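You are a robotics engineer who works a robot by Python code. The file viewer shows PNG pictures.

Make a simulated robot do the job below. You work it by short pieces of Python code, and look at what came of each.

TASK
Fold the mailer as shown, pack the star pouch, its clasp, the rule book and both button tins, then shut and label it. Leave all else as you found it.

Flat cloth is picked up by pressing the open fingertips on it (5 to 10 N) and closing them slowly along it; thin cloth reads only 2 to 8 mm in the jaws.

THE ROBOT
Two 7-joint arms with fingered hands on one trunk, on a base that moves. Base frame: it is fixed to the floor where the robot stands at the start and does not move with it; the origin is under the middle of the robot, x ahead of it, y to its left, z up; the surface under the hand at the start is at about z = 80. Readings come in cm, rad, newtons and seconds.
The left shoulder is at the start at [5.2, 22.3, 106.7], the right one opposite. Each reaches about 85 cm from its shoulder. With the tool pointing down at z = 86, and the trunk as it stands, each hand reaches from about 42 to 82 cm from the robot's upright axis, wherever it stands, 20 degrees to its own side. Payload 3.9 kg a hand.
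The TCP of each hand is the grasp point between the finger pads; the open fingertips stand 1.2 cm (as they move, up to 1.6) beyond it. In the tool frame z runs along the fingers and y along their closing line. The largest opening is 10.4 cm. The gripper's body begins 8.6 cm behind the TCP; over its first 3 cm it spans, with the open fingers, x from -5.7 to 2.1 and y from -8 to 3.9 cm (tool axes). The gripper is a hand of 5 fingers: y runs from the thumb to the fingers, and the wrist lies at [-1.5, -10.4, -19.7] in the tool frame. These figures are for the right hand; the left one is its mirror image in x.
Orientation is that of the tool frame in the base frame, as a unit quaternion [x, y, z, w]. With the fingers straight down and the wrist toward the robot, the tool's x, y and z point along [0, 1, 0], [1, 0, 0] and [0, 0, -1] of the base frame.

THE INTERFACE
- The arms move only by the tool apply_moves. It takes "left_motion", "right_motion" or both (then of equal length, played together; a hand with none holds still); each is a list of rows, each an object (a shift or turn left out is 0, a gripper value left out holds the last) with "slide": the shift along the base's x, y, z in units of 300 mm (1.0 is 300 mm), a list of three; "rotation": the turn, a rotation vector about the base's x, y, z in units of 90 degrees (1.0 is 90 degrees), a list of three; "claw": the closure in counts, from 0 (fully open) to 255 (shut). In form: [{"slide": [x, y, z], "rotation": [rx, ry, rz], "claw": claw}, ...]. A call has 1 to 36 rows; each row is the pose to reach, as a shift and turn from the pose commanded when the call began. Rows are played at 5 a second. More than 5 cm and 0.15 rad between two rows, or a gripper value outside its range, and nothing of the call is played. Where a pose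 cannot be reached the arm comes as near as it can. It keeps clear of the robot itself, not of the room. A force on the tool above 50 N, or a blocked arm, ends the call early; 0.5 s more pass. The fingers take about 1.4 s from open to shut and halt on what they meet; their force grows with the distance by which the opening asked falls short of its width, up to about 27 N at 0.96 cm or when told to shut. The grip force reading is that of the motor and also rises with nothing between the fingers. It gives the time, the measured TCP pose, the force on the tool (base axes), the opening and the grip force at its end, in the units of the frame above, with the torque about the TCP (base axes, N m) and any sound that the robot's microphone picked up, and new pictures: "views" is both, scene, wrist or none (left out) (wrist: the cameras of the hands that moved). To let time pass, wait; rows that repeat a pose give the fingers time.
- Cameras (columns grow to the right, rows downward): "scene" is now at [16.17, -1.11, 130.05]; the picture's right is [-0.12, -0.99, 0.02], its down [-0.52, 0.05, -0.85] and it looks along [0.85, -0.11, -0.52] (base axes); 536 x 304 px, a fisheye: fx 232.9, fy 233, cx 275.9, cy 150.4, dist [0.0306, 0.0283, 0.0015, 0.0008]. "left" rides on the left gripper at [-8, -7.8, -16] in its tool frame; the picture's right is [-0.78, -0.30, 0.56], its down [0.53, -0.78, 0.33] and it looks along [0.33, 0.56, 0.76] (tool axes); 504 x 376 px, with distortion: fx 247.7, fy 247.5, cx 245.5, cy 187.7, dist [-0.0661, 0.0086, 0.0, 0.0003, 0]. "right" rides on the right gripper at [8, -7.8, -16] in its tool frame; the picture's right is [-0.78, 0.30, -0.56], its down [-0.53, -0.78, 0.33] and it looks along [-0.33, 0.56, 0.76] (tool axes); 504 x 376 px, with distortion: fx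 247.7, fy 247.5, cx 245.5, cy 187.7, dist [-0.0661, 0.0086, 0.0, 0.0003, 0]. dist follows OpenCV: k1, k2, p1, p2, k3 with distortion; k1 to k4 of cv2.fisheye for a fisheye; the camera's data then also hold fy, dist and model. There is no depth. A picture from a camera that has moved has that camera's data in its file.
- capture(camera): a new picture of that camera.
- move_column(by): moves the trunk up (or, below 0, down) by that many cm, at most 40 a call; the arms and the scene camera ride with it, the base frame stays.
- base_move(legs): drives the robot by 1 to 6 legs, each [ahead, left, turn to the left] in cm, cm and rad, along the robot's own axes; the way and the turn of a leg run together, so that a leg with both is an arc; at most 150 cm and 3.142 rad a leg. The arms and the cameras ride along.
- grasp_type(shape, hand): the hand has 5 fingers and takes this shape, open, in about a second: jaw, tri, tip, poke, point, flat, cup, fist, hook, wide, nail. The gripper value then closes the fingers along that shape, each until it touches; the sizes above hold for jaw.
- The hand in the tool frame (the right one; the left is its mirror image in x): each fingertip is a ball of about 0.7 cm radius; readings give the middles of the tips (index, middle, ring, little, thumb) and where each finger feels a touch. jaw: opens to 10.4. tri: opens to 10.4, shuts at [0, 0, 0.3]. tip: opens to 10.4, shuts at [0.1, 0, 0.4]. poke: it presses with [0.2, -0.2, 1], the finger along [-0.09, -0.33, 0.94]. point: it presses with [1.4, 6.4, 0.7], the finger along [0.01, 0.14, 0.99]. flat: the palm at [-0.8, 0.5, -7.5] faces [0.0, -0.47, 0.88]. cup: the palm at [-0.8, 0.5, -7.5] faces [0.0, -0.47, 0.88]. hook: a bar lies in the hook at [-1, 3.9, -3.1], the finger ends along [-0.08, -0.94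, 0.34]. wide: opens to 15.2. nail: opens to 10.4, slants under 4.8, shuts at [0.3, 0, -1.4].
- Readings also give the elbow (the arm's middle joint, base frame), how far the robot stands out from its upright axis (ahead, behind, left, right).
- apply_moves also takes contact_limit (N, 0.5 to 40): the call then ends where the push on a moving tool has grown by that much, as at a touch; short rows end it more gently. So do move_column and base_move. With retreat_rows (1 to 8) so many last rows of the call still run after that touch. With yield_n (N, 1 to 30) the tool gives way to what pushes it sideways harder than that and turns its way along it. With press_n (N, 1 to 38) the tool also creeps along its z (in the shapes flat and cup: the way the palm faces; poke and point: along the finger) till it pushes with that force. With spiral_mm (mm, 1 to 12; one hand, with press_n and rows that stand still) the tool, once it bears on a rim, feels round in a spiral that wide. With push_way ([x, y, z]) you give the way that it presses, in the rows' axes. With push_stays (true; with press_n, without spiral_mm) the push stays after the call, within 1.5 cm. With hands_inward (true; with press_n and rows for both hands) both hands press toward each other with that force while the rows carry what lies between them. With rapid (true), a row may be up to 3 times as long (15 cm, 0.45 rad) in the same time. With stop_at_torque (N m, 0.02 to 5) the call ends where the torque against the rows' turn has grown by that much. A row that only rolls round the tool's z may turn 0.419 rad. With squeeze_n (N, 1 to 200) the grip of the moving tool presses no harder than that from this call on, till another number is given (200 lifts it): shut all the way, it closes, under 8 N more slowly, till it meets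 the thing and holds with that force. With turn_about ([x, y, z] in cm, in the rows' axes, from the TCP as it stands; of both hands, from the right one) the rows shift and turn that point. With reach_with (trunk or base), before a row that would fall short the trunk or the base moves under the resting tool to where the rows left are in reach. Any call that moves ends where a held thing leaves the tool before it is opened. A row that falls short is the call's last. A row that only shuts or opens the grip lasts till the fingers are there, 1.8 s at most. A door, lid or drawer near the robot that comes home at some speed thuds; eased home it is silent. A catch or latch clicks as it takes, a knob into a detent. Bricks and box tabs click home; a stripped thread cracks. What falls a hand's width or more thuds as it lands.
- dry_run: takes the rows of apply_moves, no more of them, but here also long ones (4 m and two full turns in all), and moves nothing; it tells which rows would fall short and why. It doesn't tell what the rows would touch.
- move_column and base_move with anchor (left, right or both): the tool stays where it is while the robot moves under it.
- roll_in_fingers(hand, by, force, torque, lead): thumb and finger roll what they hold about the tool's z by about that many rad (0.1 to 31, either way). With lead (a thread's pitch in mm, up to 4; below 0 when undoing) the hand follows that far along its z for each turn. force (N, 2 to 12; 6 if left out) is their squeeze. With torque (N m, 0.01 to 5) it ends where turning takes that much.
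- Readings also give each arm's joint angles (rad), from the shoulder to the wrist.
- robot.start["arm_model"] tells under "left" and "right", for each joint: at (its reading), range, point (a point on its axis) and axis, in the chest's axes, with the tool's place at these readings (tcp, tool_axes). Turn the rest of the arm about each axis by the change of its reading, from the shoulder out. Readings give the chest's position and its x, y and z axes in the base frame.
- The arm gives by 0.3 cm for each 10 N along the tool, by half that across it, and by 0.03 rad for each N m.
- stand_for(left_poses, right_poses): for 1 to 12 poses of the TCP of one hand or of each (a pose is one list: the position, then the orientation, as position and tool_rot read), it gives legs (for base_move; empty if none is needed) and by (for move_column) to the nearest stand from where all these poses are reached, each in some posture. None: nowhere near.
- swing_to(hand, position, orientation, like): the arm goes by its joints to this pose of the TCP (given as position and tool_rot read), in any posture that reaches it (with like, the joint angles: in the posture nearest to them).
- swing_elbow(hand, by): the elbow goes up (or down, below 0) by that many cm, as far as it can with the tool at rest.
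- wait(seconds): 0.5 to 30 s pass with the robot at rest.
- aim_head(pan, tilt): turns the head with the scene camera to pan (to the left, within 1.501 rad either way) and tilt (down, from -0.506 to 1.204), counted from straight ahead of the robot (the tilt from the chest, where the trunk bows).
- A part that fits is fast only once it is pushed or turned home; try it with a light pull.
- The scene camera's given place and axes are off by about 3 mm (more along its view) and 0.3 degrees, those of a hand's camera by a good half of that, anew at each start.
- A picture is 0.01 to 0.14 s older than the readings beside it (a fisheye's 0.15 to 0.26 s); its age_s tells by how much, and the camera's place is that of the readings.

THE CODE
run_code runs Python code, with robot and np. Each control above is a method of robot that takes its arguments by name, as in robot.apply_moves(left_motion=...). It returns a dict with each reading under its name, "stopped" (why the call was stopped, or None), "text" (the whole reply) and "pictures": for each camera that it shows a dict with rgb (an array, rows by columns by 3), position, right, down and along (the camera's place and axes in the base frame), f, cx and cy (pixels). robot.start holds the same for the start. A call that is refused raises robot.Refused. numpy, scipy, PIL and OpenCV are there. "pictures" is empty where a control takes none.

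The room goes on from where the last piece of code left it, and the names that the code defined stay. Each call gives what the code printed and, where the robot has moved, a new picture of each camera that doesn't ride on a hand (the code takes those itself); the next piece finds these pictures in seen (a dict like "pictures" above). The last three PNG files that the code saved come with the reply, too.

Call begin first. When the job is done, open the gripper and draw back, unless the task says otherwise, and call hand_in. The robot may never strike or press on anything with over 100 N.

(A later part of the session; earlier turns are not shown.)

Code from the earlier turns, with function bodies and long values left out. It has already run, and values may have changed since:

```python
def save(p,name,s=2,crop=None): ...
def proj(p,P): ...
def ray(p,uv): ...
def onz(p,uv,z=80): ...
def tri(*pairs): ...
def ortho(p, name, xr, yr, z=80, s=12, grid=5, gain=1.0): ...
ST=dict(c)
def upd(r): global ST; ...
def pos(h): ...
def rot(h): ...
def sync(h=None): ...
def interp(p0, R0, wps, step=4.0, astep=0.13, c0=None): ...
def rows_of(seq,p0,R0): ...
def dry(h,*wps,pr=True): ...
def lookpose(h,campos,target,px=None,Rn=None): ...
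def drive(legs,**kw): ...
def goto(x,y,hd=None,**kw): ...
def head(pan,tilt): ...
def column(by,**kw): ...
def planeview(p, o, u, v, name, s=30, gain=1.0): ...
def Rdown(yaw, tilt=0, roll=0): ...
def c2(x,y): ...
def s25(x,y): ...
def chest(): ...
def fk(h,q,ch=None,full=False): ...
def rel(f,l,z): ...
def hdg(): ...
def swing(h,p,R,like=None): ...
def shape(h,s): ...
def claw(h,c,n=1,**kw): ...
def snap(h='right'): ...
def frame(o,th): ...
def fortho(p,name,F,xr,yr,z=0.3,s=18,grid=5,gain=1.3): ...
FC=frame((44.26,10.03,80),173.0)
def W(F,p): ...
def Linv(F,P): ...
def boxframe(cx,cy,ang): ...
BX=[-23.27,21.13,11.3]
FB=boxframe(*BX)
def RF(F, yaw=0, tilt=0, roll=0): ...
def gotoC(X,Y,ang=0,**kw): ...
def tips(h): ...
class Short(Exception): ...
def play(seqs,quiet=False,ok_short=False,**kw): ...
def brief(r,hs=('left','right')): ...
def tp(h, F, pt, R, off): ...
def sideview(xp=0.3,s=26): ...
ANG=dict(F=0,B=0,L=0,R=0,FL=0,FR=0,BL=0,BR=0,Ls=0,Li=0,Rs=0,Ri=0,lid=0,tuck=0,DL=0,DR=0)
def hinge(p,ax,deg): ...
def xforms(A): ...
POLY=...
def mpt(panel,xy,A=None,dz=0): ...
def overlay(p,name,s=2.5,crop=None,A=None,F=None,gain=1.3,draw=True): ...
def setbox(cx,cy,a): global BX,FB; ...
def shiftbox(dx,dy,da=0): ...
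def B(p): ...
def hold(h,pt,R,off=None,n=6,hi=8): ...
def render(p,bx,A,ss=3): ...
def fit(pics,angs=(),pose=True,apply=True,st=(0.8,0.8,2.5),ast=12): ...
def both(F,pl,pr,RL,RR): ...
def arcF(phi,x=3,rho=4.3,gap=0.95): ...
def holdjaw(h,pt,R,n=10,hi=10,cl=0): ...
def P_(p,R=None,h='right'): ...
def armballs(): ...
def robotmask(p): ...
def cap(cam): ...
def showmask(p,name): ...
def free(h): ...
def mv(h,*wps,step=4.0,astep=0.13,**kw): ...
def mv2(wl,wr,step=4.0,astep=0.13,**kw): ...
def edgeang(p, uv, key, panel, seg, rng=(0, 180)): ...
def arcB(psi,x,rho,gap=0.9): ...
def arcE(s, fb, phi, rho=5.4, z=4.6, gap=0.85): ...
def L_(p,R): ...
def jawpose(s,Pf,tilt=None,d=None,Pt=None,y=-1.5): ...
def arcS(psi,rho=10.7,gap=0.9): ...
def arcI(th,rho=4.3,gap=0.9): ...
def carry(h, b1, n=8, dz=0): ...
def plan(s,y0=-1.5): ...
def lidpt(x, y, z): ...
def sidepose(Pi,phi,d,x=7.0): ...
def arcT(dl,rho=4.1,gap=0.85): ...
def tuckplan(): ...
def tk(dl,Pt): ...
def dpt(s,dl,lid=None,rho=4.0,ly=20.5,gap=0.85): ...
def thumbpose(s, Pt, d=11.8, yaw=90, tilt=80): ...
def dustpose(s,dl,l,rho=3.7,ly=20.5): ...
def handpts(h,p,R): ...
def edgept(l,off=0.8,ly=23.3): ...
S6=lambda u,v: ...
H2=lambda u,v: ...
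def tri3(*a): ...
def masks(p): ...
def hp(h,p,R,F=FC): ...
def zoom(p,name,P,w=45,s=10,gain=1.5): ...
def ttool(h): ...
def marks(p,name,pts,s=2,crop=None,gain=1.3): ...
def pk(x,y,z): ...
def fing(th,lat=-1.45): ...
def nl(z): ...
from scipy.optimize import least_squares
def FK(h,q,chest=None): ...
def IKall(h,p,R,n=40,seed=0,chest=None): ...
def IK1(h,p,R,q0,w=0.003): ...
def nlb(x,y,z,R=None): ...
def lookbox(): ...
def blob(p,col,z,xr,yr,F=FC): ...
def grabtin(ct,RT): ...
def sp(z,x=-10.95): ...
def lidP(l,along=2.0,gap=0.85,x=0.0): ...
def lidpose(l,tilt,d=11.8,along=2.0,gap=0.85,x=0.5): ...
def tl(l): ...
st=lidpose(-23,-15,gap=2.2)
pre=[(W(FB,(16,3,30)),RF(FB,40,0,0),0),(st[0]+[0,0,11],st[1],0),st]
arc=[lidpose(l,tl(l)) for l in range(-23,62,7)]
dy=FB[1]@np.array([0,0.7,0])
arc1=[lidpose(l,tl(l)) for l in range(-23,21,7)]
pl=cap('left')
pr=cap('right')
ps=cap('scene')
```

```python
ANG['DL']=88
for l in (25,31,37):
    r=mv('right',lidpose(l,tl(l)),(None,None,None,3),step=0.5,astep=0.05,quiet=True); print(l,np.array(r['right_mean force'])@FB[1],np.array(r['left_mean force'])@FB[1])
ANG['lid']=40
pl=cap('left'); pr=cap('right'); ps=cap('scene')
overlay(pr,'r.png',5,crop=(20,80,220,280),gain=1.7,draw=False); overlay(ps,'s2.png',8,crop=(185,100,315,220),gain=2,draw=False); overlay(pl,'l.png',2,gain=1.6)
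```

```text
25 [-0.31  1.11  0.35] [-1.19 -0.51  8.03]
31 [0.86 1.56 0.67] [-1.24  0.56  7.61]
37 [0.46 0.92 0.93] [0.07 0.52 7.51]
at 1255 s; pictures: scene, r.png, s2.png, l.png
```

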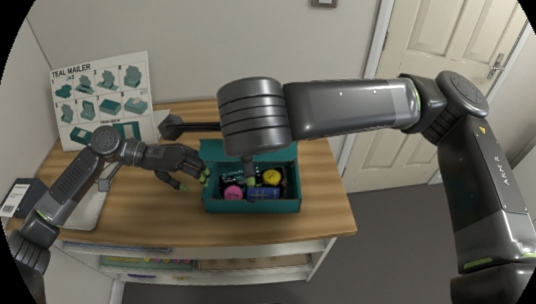

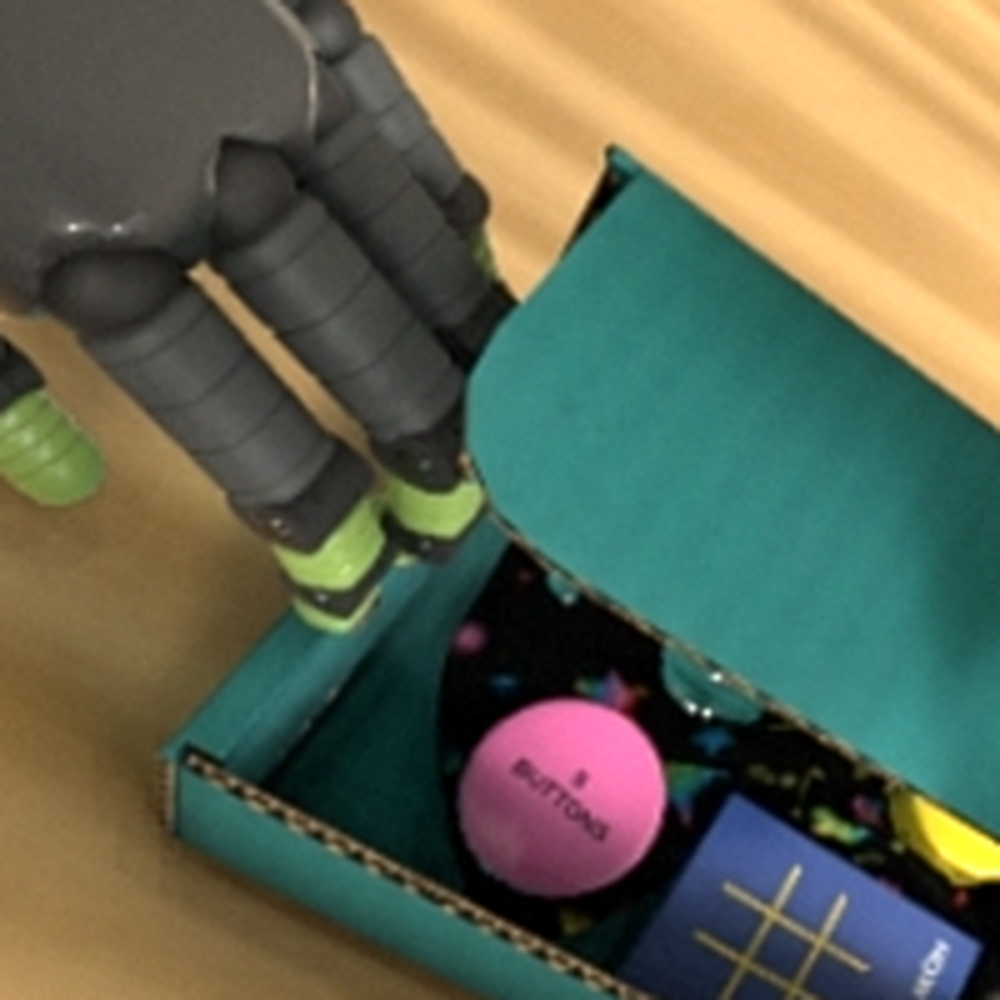

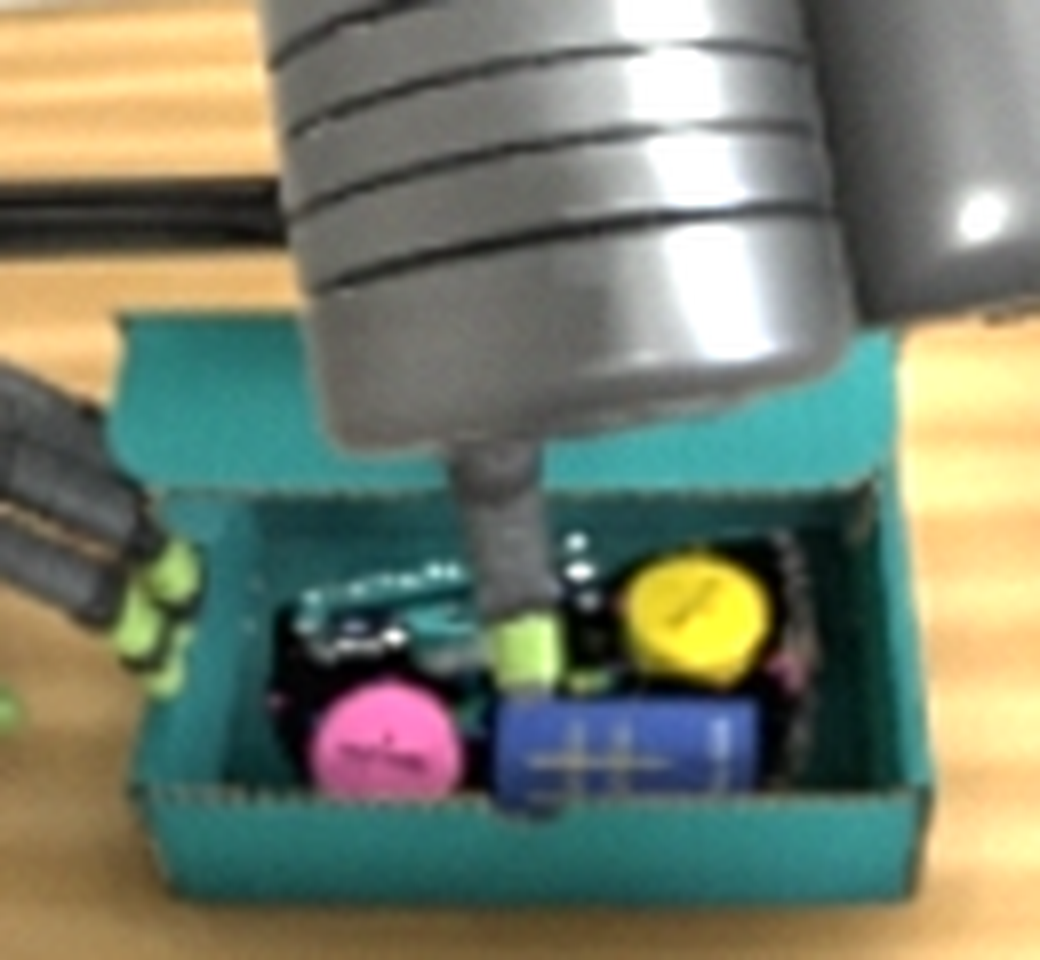

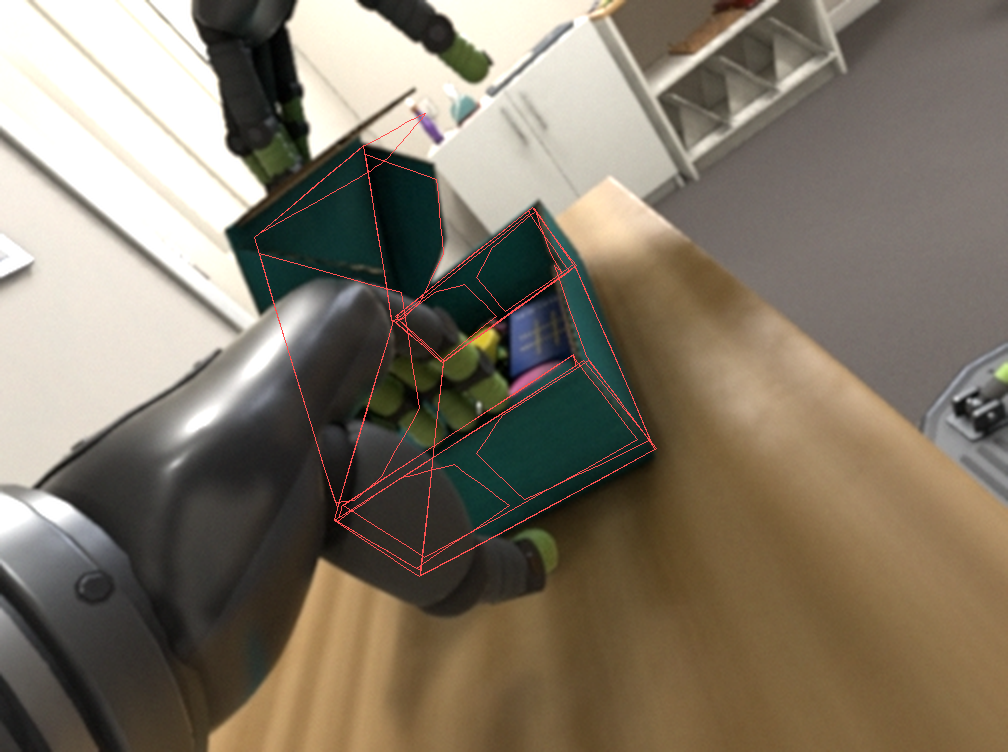

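```python
ANG['lid']=36
fit([pl,pr],['lid'],pose=True,st=(0.3,0.3,1),ast=3)
for l in (43,49,55):
    r=mv('right',lidpose(l,tl(l)),(None,None,None,3),step=0.5,astep=0.05,quiet=True); F=np.array(r['right_mean force'])@FB[1]; print(l,F,np.array(r['left_mean force'])@FB[1])
    if np.linalg.norm(F)>4: break
ANG['lid']=l
pl=cap('left'); pr=cap('right'); ps=cap('scene')
fit([pl,pr],['lid'],pose=True,st=(0.3,0.3,1),ast=3)
overlay(pr,'r.png',2,gain=1.5); overlay(ps,'s2.png',8,crop=(185,100,315,220),gain=2,draw=False); overlay(pl,'l.png',2,gain=1.6)
```

```text
fit [-24.65  14.76  -2.83] {'lid': np.float64(37.9)} cost 6083 -> 4006
43 [0.47 1.04 1.63] [0.23 0.99 8.22]
49 [-0.11  1.26  0.79] [-0.14 -0.32  8.11]
55 [-0.3   0.65  2.48] [-0.55  0.27  7.15]
fit [-24.77  14.33  -5.51] {'lid': np.float64(53.4)} cost 3898 -> 2842
at 1260 s; pictures: scene, r.png, s2.png, l.png
```

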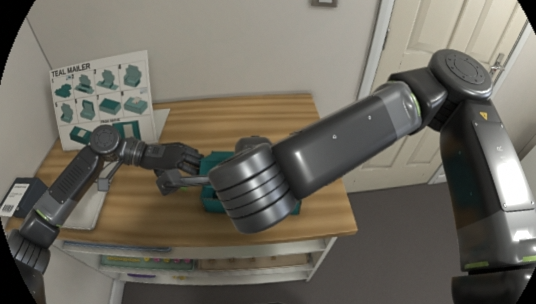

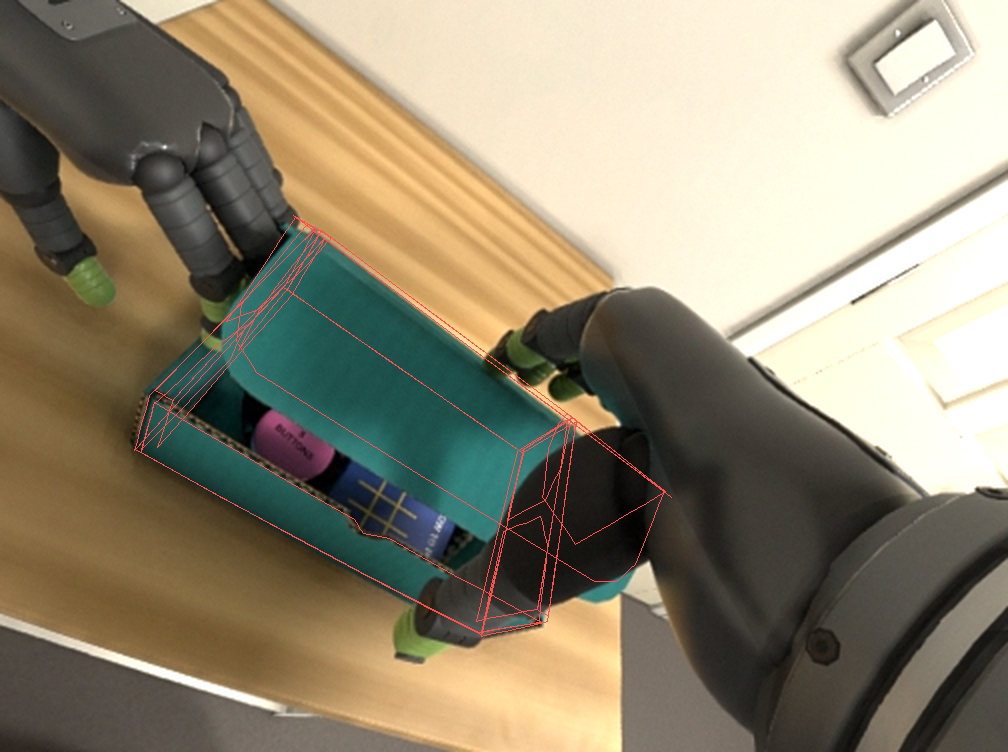

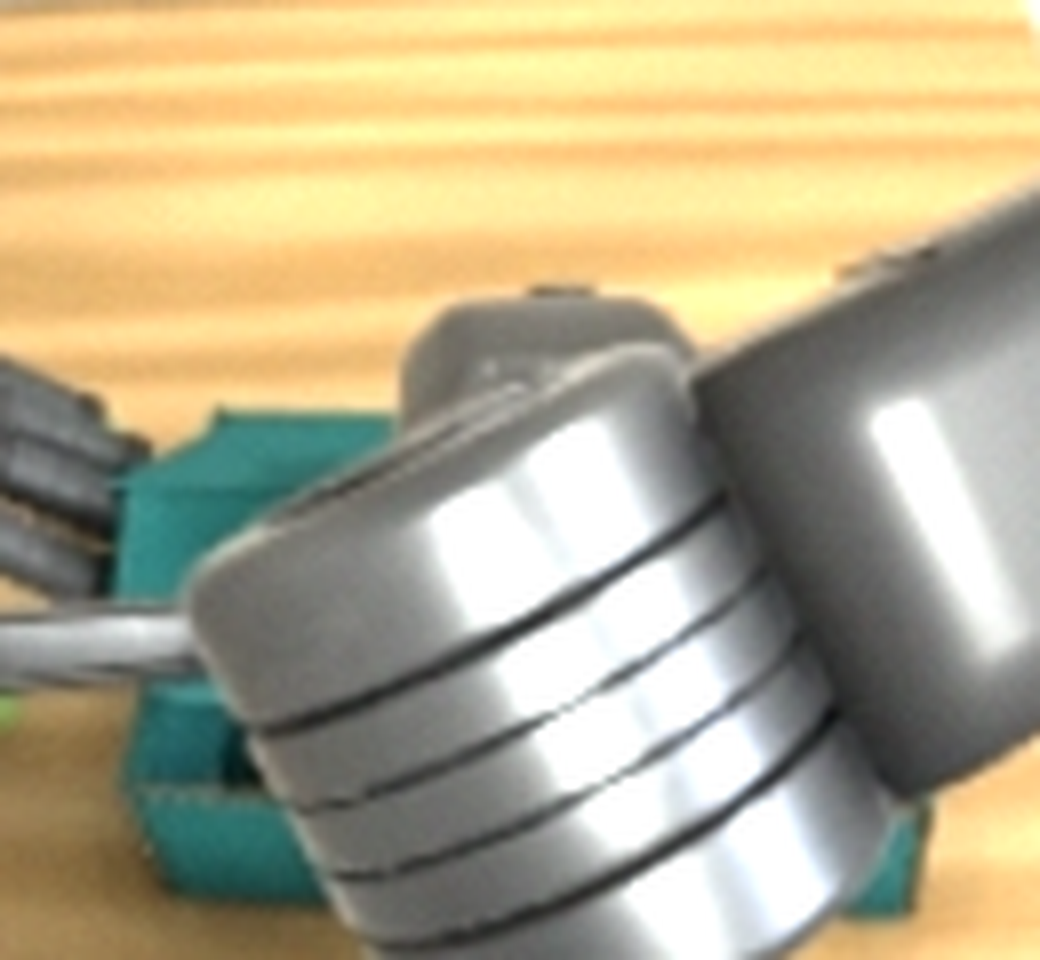

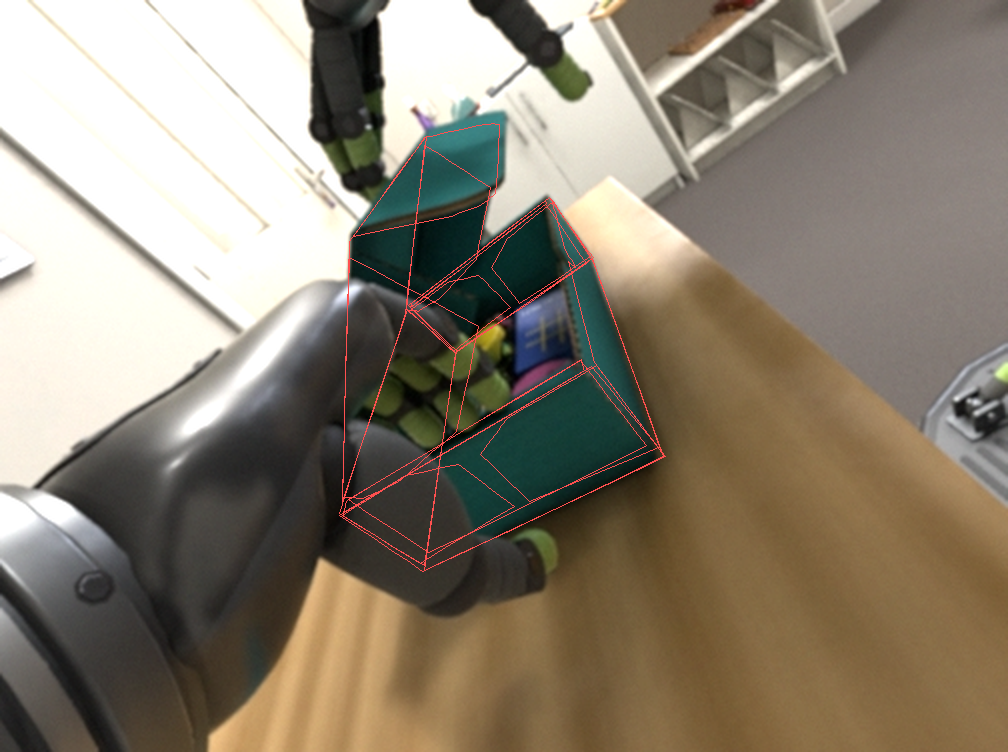

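```python
sync('left'); p0=Linv(FB,pos('left'))
try: r=mv('left',(W(FB,p0+[-0.3,0,1.0]),None),step=0.5,quiet=True)
except Short: pass
r=mv('left',(W(FB,p0+[-5,0,2.0]),None),step=1.2,quiet=True)
pl=cap('left'); pr=cap('right'); ANG['tuck']=63
fit([pl,pr],['lid','tuck'],pose=True,st=(0.3,0.3,1),ast=3)
overlay(pl,'l.png',2,gain=1.6); overlay(pr,'r.png',2,gain=1.5)
for ro in (-10,10): print(ro,handpts('left',W(FB,(0,9.1,3.6)),RF(FB,-90,15,ro))[[4,5,10,11]])
```

```text
fit [-25.26  13.53  -8.22] {'lid': np.float64(53.0), 'tuck': np.float64(59.6)} cost 5436 -> 2524
-10 [[  4.76  15.75   7.93]
 [  4.76   7.68   9.35]
 [-15.14  13.41  19.43]
 [-11.68   3.55  18.22]]
10 [[  4.76  13.87   9.94]
 [  4.76   5.8    8.52]
 [-15.14   7.74  19.95]
 [-11.68  -1.11  15.44]]
at 1263 s; pictures: scene, l.png, r.png
```

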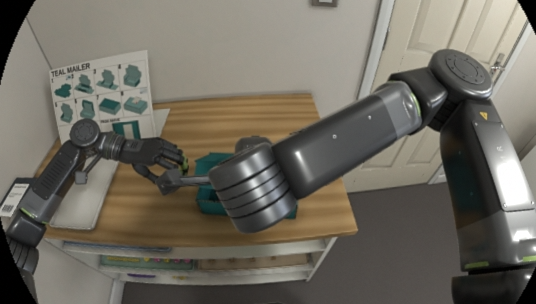

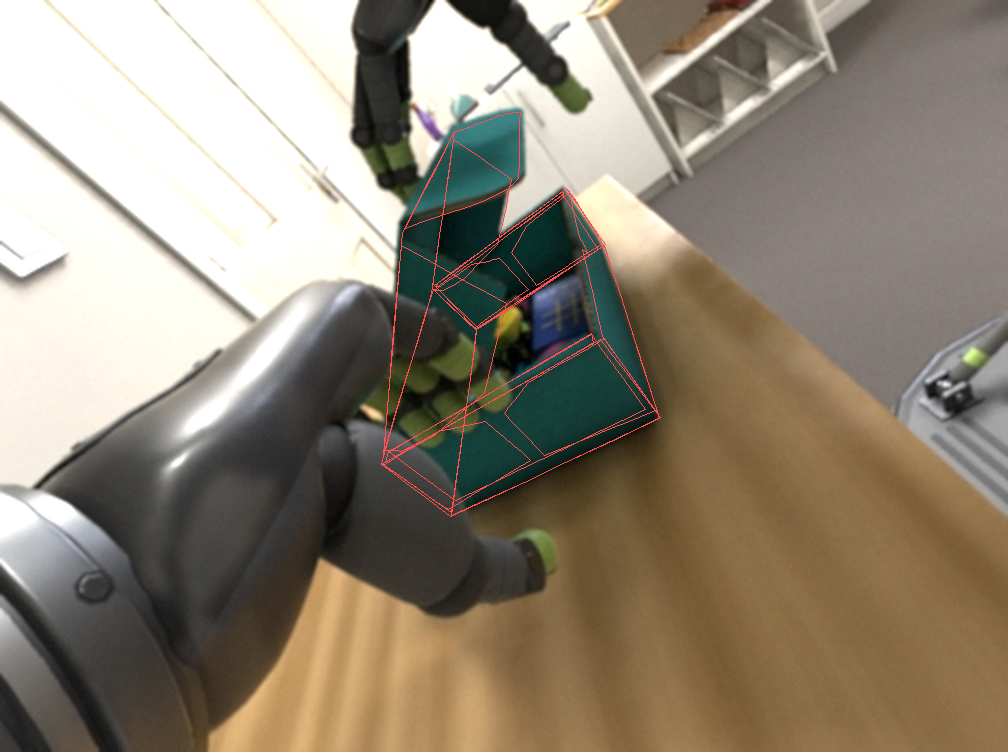

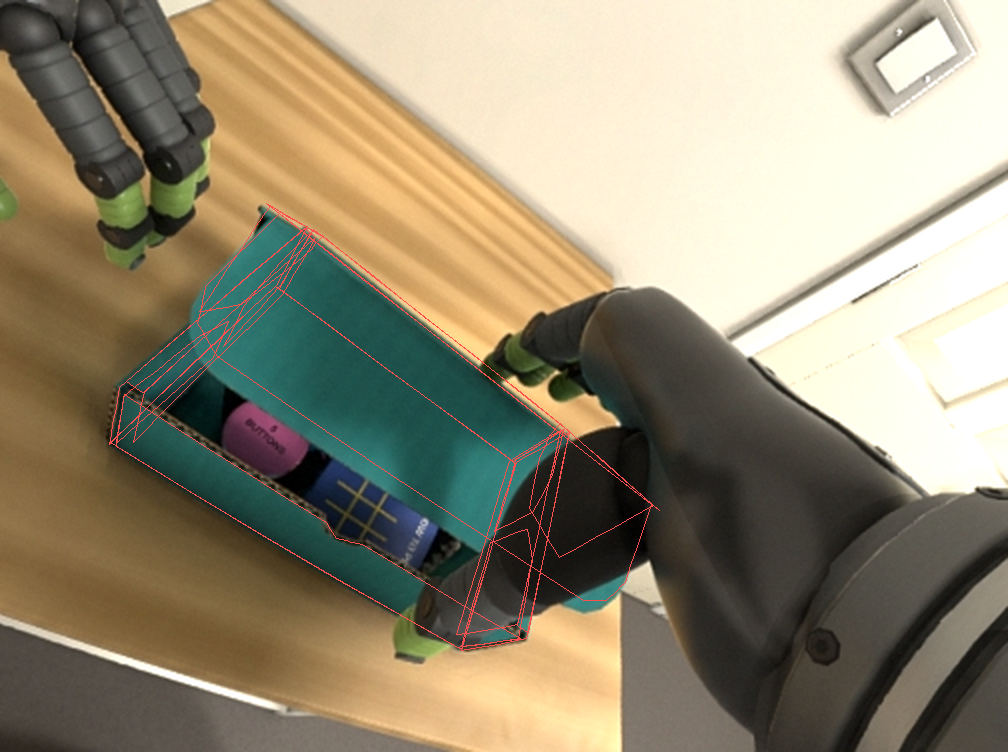

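```python
POLY['tuck']=[(-9.7,28),(9.7,28),(9.7,32),(9.1,33.1),(8,33.6),(-8,33.6),(-9.1,33.1),(-9.7,32)]
RK=RF(FB,-90,15,-10)
path=[(W(FB,(-20,5,9)),RF(FB,-90,20,0),255),(W(FB,(-17,14,8)),RK),(W(FB,(0,14,7)),RK),(W(FB,(0,12,3.6)),RK)]
dry('left',*path,(W(FB,(0,8.5,3.6)),RK))
r=mv('left',*path,step=2,contact_limit=4,squeeze_n=200)
pl=cap('left'); pr=cap('right'); ps=cap('scene')
fit([pl,pr],['lid','tuck'],pose=True,st=(0.3,0.3,1),ast=3)
overlay(pl,'l.png',2,gain=1.6); overlay(pr,'r.png',2,gain=1.5); print(Linv(FB,tips('left')),Linv(FB,tips('right')))
```

```text
left 6 rows: left hand would fall short: row 2, 3, 4 (row 2: the arm is stretched; short by 2.4 cm and 0.052 rad; another posture of the arm reaches the last pose; with reach_with the robot looks for a place from which the rows are in reach)
left fingertips at the last pose, as now bent (base frame): [[62.3, -13.1, 83.7], [61.9, -14.8, 83.4], [61.5, -16.4, 83.5], [61.2, -18.0, 84.5], [68.4, -15.2, 82.1]]
t=1270.2
 l C=[-41.36  27.9    8.32] F=[-0.3  -0.04  0.9 ] T=[ 0.02 -0.01 -0.03] gap=0.02 gf=26.2
  # left hand out of reach, approached as far as the arm can: row 9 (row 9: the arm is stretched; short by 0.6 cm and 0.017 rad)
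  # right_touch: [[0.54, 5.3, 0.56], -, -, -, -]
Traceback (most recent call last):
  File "code201", line 5, in <module>
    r=mv('left',*path,step=2,contact_limit=4,squeeze_n=200)
  File "code61", line 6, in mv
    return play({h:interp(*CMD[h],wps,step,astep)},**kw)
  File "code41", line 16, in play
    brief(r,tuple(seqs)); raise Short()
                          ^^^^^^^^^^^^^
Short
at 1270 s; pictures: scene
```

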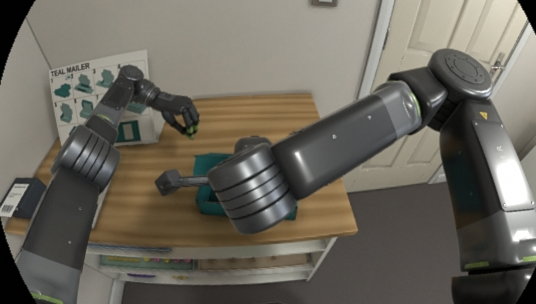

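```python
pl=cap('left'); pr=cap('right')
fit([pl,pr],['lid','tuck'],pose=True,st=(0.3,0.3,1),ast=3)
print(Linv(FB,pos('left')),Linv(FC,FK('left',ST['left_joint angles'])[2][5]))
RK=RF(FB,-82,15,-8)
path=[(W(FB,(-15,11.5,7)),RK),(W(FB,(0,11.3,5)),RK),(W(FB,(0,11,3.6)),RK)]
dry('left',*path,(W(FB,(0,8.5,3.6)),RK))
print(handpts('left',W(FB,(0,9.1,3.6)),RK))
overlay(pl,'l.png',2,gain=1.6); overlay(pr,'r.png',2,gain=1.5)
```

```text
fit [-25.2   13.27  -8.41] {'lid': np.float64(49.4), 'tuck': np.float64(57.3)} cost 3907 -> 1864
[-18.12  12.11   8.32] [-56.3   33.32  24.22]
left 5 rows: every row is in reach
left fingertips at the last pose, as now bent (base frame): [[65.1, -13.4, 83.3], [65.1, -15.0, 83.1], [64.7, -16.7, 83.2], [64.6, -18.4, 84.2], [65.5, -14.2, 83.4]]
[[  5.78   9.49   4.91]
 [  5.32  12.87   4.75]
 [  4.31  14.47   6.28]
 [ -5.65   8.06   1.87]
 [  3.81  16.2    8.16]
 [  4.94   8.16   9.3 ]
 [  0.56  16.19  12.03]
 [  1.64   8.54  13.12]
 [-11.59  14.46  11.85]
 [-10.51   6.81  12.94]
 [-15.52  10.71  19.57]
 [-10.72   1.48  18.02]]
at 1271 s; pictures: scene, l.png, r.png
```

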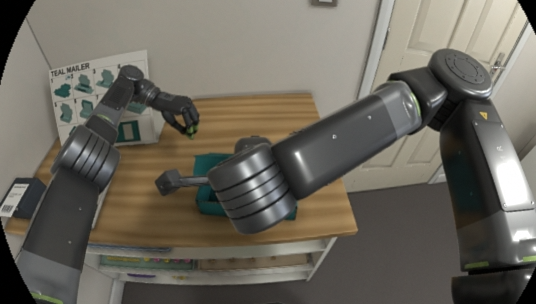

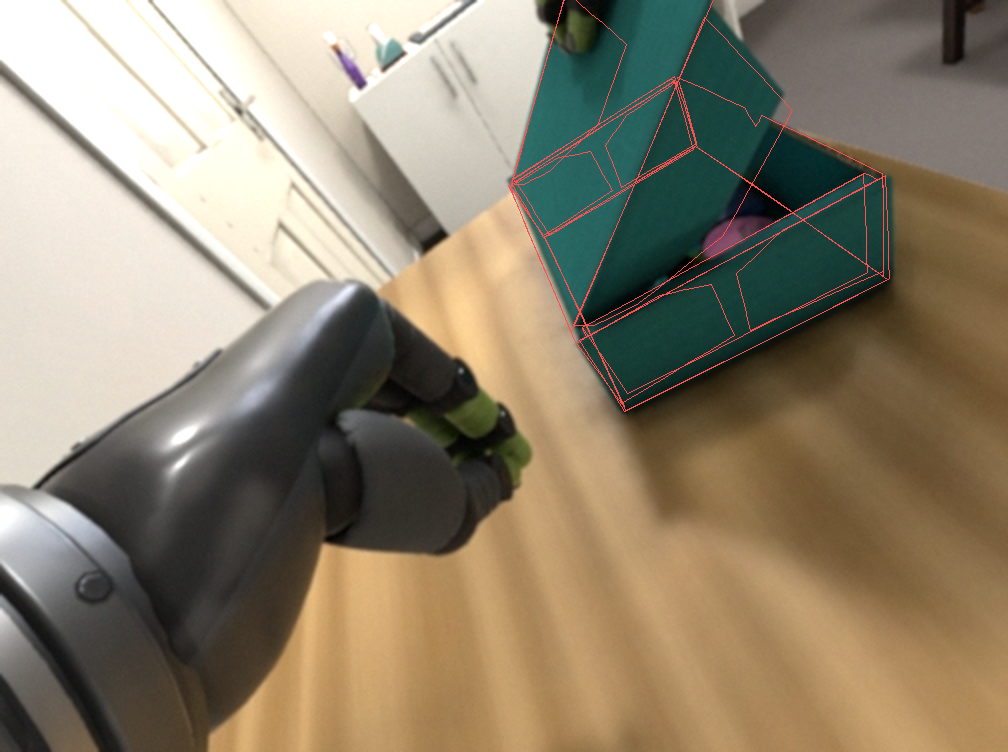

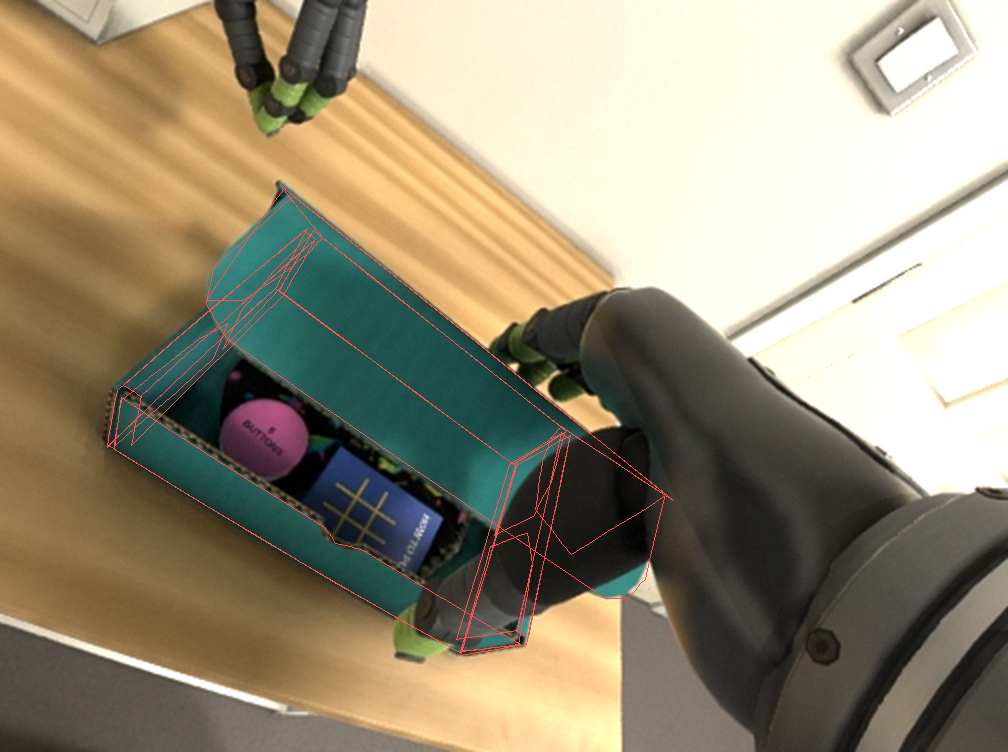

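```python
r=mv('left',*path,step=1.5,contact_limit=4)
r=mv('left',(W(FB,(0,9.15,3.6)),RK),step=0.4,contact_limit=2)
pl=cap('left'); pr=cap('right'); ps=cap('scene')
fit([pl,pr],['lid','tuck'],pose=True,st=(0.3,0.3,1),ast=3)
overlay(pl,'l.png',2,gain=1.6); overlay(pr,'r.png',2,gain=1.5); print(Linv(FB,tips('left')),Linv(FB,tips('right')))
```

```text
t=1280.5
 l C=[-23.58  23.81   3.74] F=[-0.72 -0.69 -0.6 ] T=[0.02 0.03 0.  ] gap=0.02 gf=27.6
  # right_touch: [[0.64, 4.41, 0.91], -, -, -, -]
t=1281.8
 l C=[-23.95  22.36   3.44] F=[-0.78  0.61  0.1 ] T=[-0.    0.02  0.01] gap=0.02 gf=26.7
  # right_touch: [[0.64, 4.48, 0.79], -, -, -, -]
fit [-24.99  12.68  -9.6 ] {'lid': np.float64(51.3), 'tuck': np.float64(68.7)} cost 6885 -> 2772
[[-0.04  9.14  3.26]
 [-0.47 10.62  3.04]
 [-0.64 12.47  3.19]
 [-1.01 14.07  4.17]
 [-0.61  9.77  3.31]] [[  0.26  -0.24  14.48]
 [  1.81   0.77  14.83]
 [  3.61   1.    15.15]
 [  5.15   0.41  16.98]
 [  2.09 -10.93  12.7 ]]
at 1282 s; pictures: scene, l.png, r.png
```

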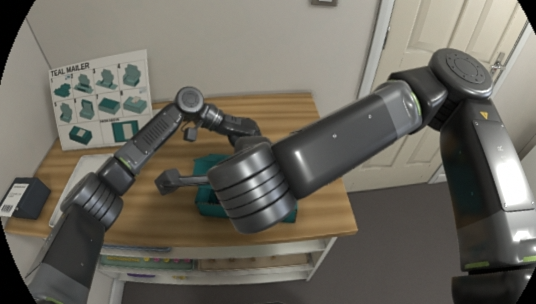

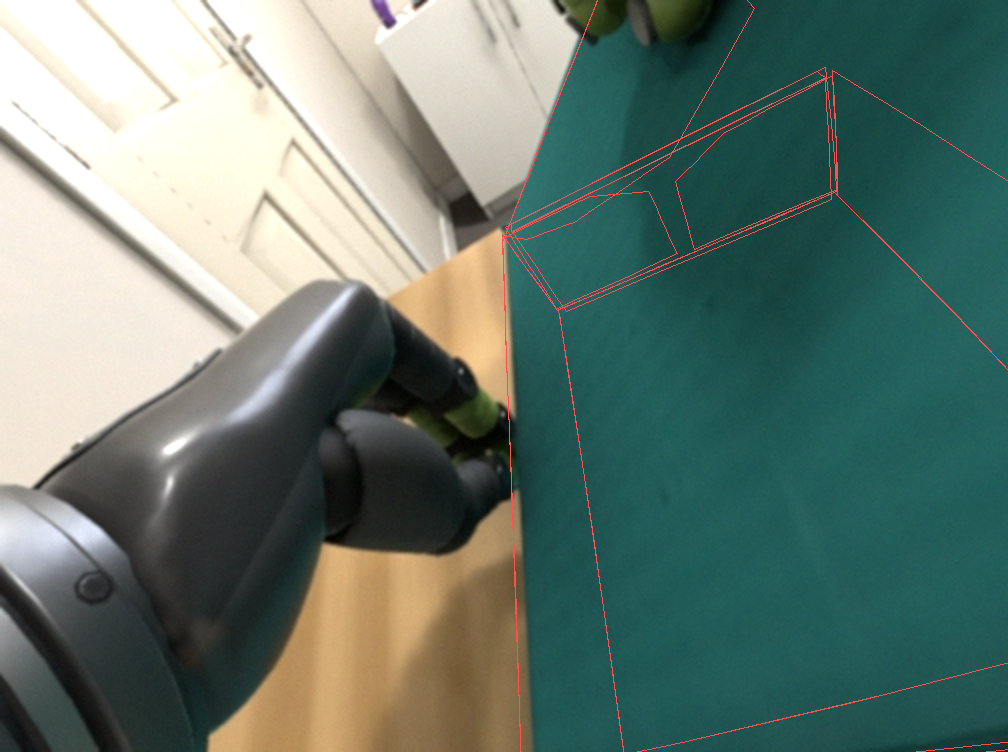

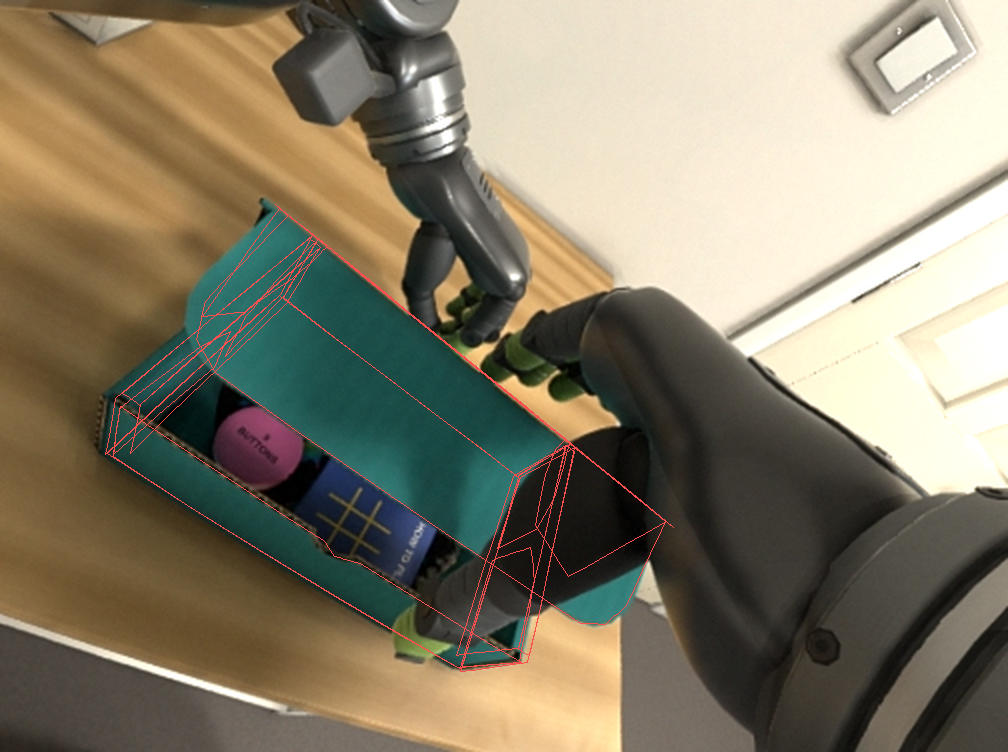

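```python
overlay(pr,'r0.png',7,crop=(35,85,185,245),gain=1.8,draw=False); overlay(pr,'r1.png',7,crop=(150,225,345,350),gain=1.8,draw=False)
print(POLY['F'],ANG)
```

```text
[(-11, -7.4), (11, -7.4), (11, -13.5), (1, -13.5), (0, -12.5), (-1, -13.5), (-11, -13.5)] {'F': 88, 'B': np.float64(86.6964847410386), 'L': 90, 'R': 90, 'FL': 93, 'FR': 92, 'BL': 93, 'BR': 92, 'Ls': 90, 'Li': 90, 'Rs': 90, 'Ri': 90, 'lid': np.float64(51.30659825883157), 'tuck': np.float64(68.74328463180571), 'DL': 88, 'DR': 100}
at 1282 s; pictures: r0.png, r1.png
```

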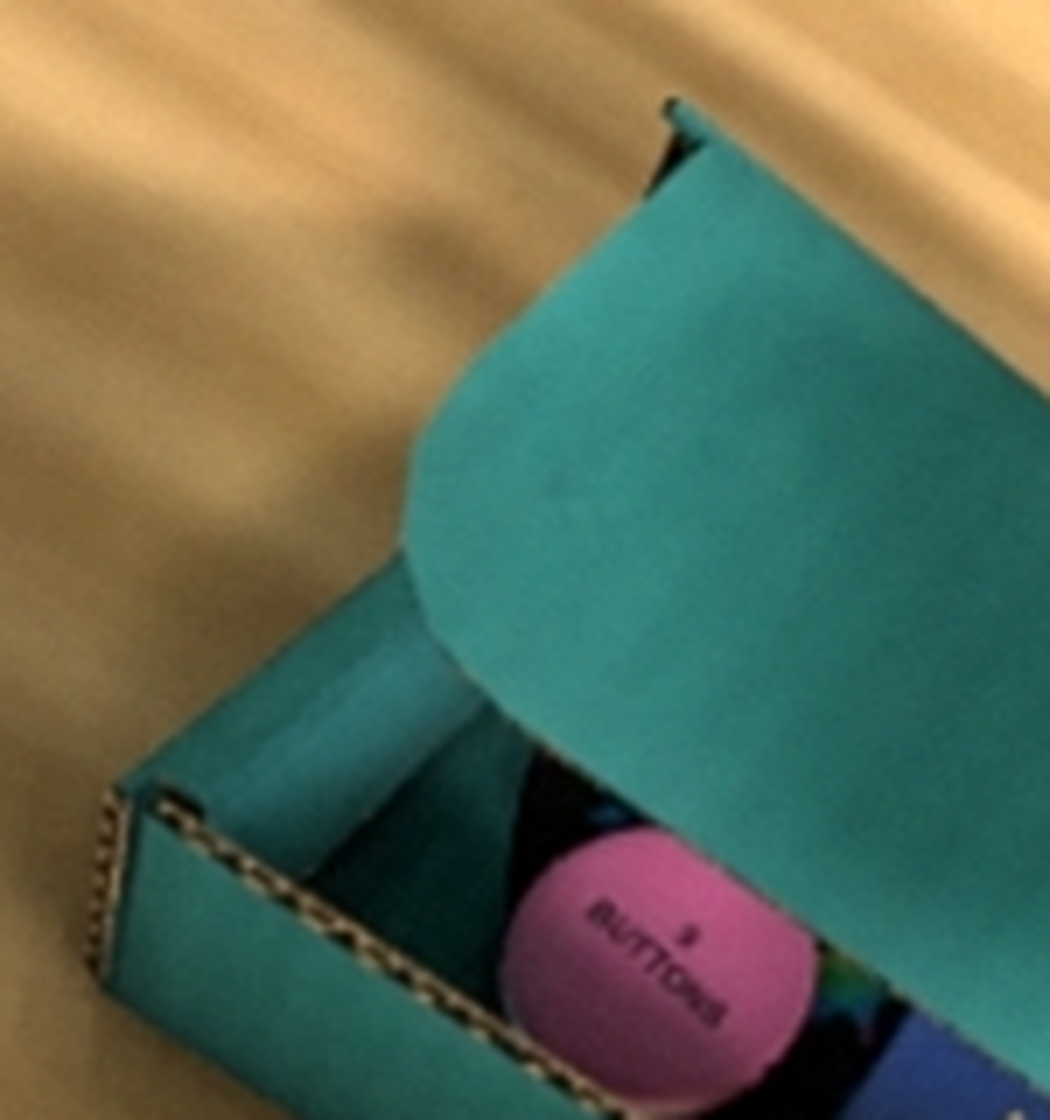

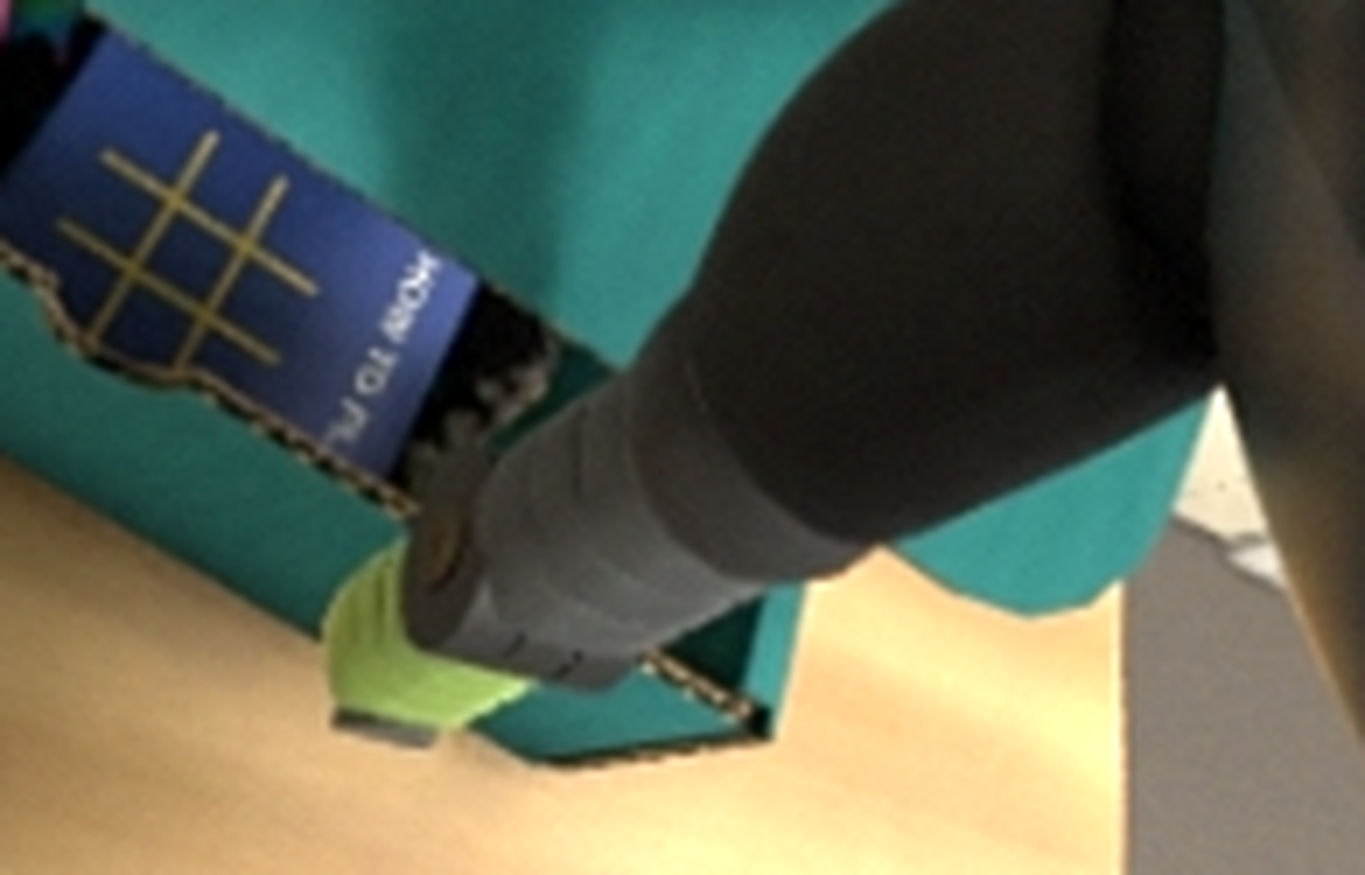

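```python
Z0=lambda u,v:(35+u/7-.5,85+v/7-.5); Z1=lambda u,v:(150+u/7-.5,225+v/7-.5)
def solvebox(p,pairs,x0=None):
    def f(x):
        F=boxframe(*x[:3]); return np.concatenate([proj(p,W(F,np.array(P)+[0,0,x[3]]))-np.array(uv) for uv,P in pairs]+[[x[3]*3]])
    s=least_squares(f,np.r_[BX,0]); print('box',s.x,s.fun.round(1)); return s.x
x=solvebox(pr,[(Z0(115,788),(-11.45,-7.5,6.45)),(Z1(775,737),(11.45,-7.5,6.45)),(Z0(88,975),(-11.45,-7.5,0.15)),(Z1(545,770),(11.45,-7.5,0.15))])
setbox(*x[:3])
def onzF(p,uv,z,F=None):
    F=F or FB; d=ray(p,uv)[0]; o=np.array(p['position']); return Linv(F,o+d*(F[0][2]+z-o[2])/d[2])
print([onzF(pr,uv,6.25+x[3]) for uv in (Z0(160,805),Z0(620,1115),Z1(10,255),Z1(400,505),Z1(745,712))])
e=edgeang(pr,Z0(674,107),'lid','lid',((-10.25,28),(10.25,28)),rng=(30,95)); print('lid',e); ANG['lid']=e[1]
print(proj(pr,W(FB,mpt('lid',(-10.25,28)))),Z0(674,107))
for uv in (Z0(520,730),Z0(1040,1085),Z1(100,15),Z1(610,365)): print(edgeang(pr,uv,'tuck','tuck',((-9,33.6),(9,33.6)),rng=(40,120)))
print(Linv(FB,tips('right'))[[0,1,4]],Linv(FB,tips('left'))[[0,4]],lidP(ANG['lid']))
```

```text
box [-25.4   12.74  -9.48  -0.18] [ 0.1 -1.   0.4  0.  -0.   1.1 -0.4 -0.1 -0.5]
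[array([-10.98,  -7.36,   6.07]), array([-4.62, -7.4 ,  6.07]), array([-1.78, -7.33,  6.07]), array([ 4.55, -7.38,  6.07]), array([10.92, -7.34,  6.07])]
lid (np.float64(0.6258485934050955), np.float64(52.0))
[130.24 100.1 ] (130.78571428571428, 99.78571428571429)
(np.float64(0.4052321652496823), np.float64(82.0))
(np.float64(0.34125835005379185), np.float64(85.0))
(np.float64(0.3524137018514191), np.float64(58.0))
(np.float64(0.10324863041715318), np.float64(58.5))
[[  0.68  -0.23  14.48]
 [  2.23   0.77  14.83]
 [  2.48 -10.92  12.7 ]] [[ 0.4   9.15  3.26]
 [-0.18  9.78  3.31]] [ 0.   -1.08 15.23]
at 1282 s; pictures: none, as the robot has not moved
```

```python
ANG.update(tuck=58,F=90)
RK=RF(FB,-82,15,-8)
r=mv('left',(W(FB,(0.5,9.05,3.6)),RK),step=0.3,contact_limit=2.5)
def tuckP(l,dl,rho,gap=0.85):
    A=dict(ANG); A.update(lid=l,tuck=dl); return mpt('tuck',(0,28+rho),A,dz=-gap)
def closepose(l,dl,rho,along=2.3,x=0.3,extra=0.0,press=0.0):
    Pi=lidP(l,along,0.85-press)[1:]; Pt=tuckP(l,dl,rho,0.85-extra)[1:]; v=Pi-Pt; d=np.linalg.norm(v); t=np.degrees(np.arctan2(v[1],v[0]))-np.degrees(0.12/d)
    R=RF(FB,0,t,0); return (W(FB,(x,*Pt))-R.apply([0,-d/2,0.25]),R,float(np.clip((11.8-d)/10.3*255,0,255)))
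for a in ((64,55,4.2),(64,70,4.2),(65,85,4.0),(66,100,3.8),(70,104,3.5),(74,102,3.2),(78,99,2.7)):
    w=closepose(*a); A=dict(ANG); A.update(lid=a[0],tuck=a[1]); print(a,Linv(FB,w[0]),round(w[2]),tuckP(*a)[1:],mpt('tuck',(0,33.6),A)[1:],(w[1]*RF(FB,0,0,0).inv()).magnitude()*57.3)
wp=[lidpose(l,12,along=2.6,x=0.55) for l in (56,60,64)]
r=mv('right',*wp,step=0.5,astep=0.05)
pl=cap('left'); pr=cap('right'); ANG['lid']=63
overlay(pr,'r.png',2,gain=1.5); print(Linv(FB,tips('right'))[[0,1,4]],Linv(FB,tips('left'))[[0,4]])
```

```text
t=1283.2
 l C=[-23.44  21.61   3.51] F=[-0.73 -0.59  0.9 ] T=[ 0.   -0.02  0.  ] gap=0.02 gf=26.8
  # right_touch: [[0.46, 4.23, 0.87], -, -, -, -]
(64, 55, 4.2) [ 0.3  -5.77 12.91] 129 [-9.05 12.38] [-9.94 11.01] 4.784819407587462
(64, 70, 4.2) [ 0.3  -5.6  12.38] 134 [-8.63 11.34] [-9.14  9.79] 14.436854968232788
(65, 85, 4.0) [ 0.3  -5.33 11.78] 146 [-7.92 10.34] [-8.09  8.53] 24.24735434009055
(66, 100, 3.8) [ 0.3  -4.99 11.31] 160 [-7.07  9.62] [-6.8   7.64] 33.82024281247631
(70, 104, 3.5) [ 0.3  -5.16 10.5 ] 168 [-6.97  8.76] [-6.47  6.55] 38.22448103002461
(74, 102, 3.2) [ 0.3  -5.45  9.77] 172 [-7.18  8.07] [-6.65  5.58] 38.59736275550035
(78, 99, 2.7) [ 0.3  -5.7   9.13] 179 [-7.38  7.58] [-6.85  4.6 ] 36.521038914790566
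t=1285.5
 r C=[-26.24   4.8   12.07] F=[-0.77  1.32  0.6 ] T=[0.06 0.02 0.04] gap=10.05 gf=0.0
  # right_touch: [[0.54, 4.51, 0.93], -, -, -, -]
[[ -0.06  -3.08  12.63]
 [  1.54  -2.15  12.97]
 [  0.46 -13.73  10.53]] [[1.06 8.47 3.3 ]
 [0.49 9.11 3.35]]
at 1286 s; pictures: scene, r.png
```

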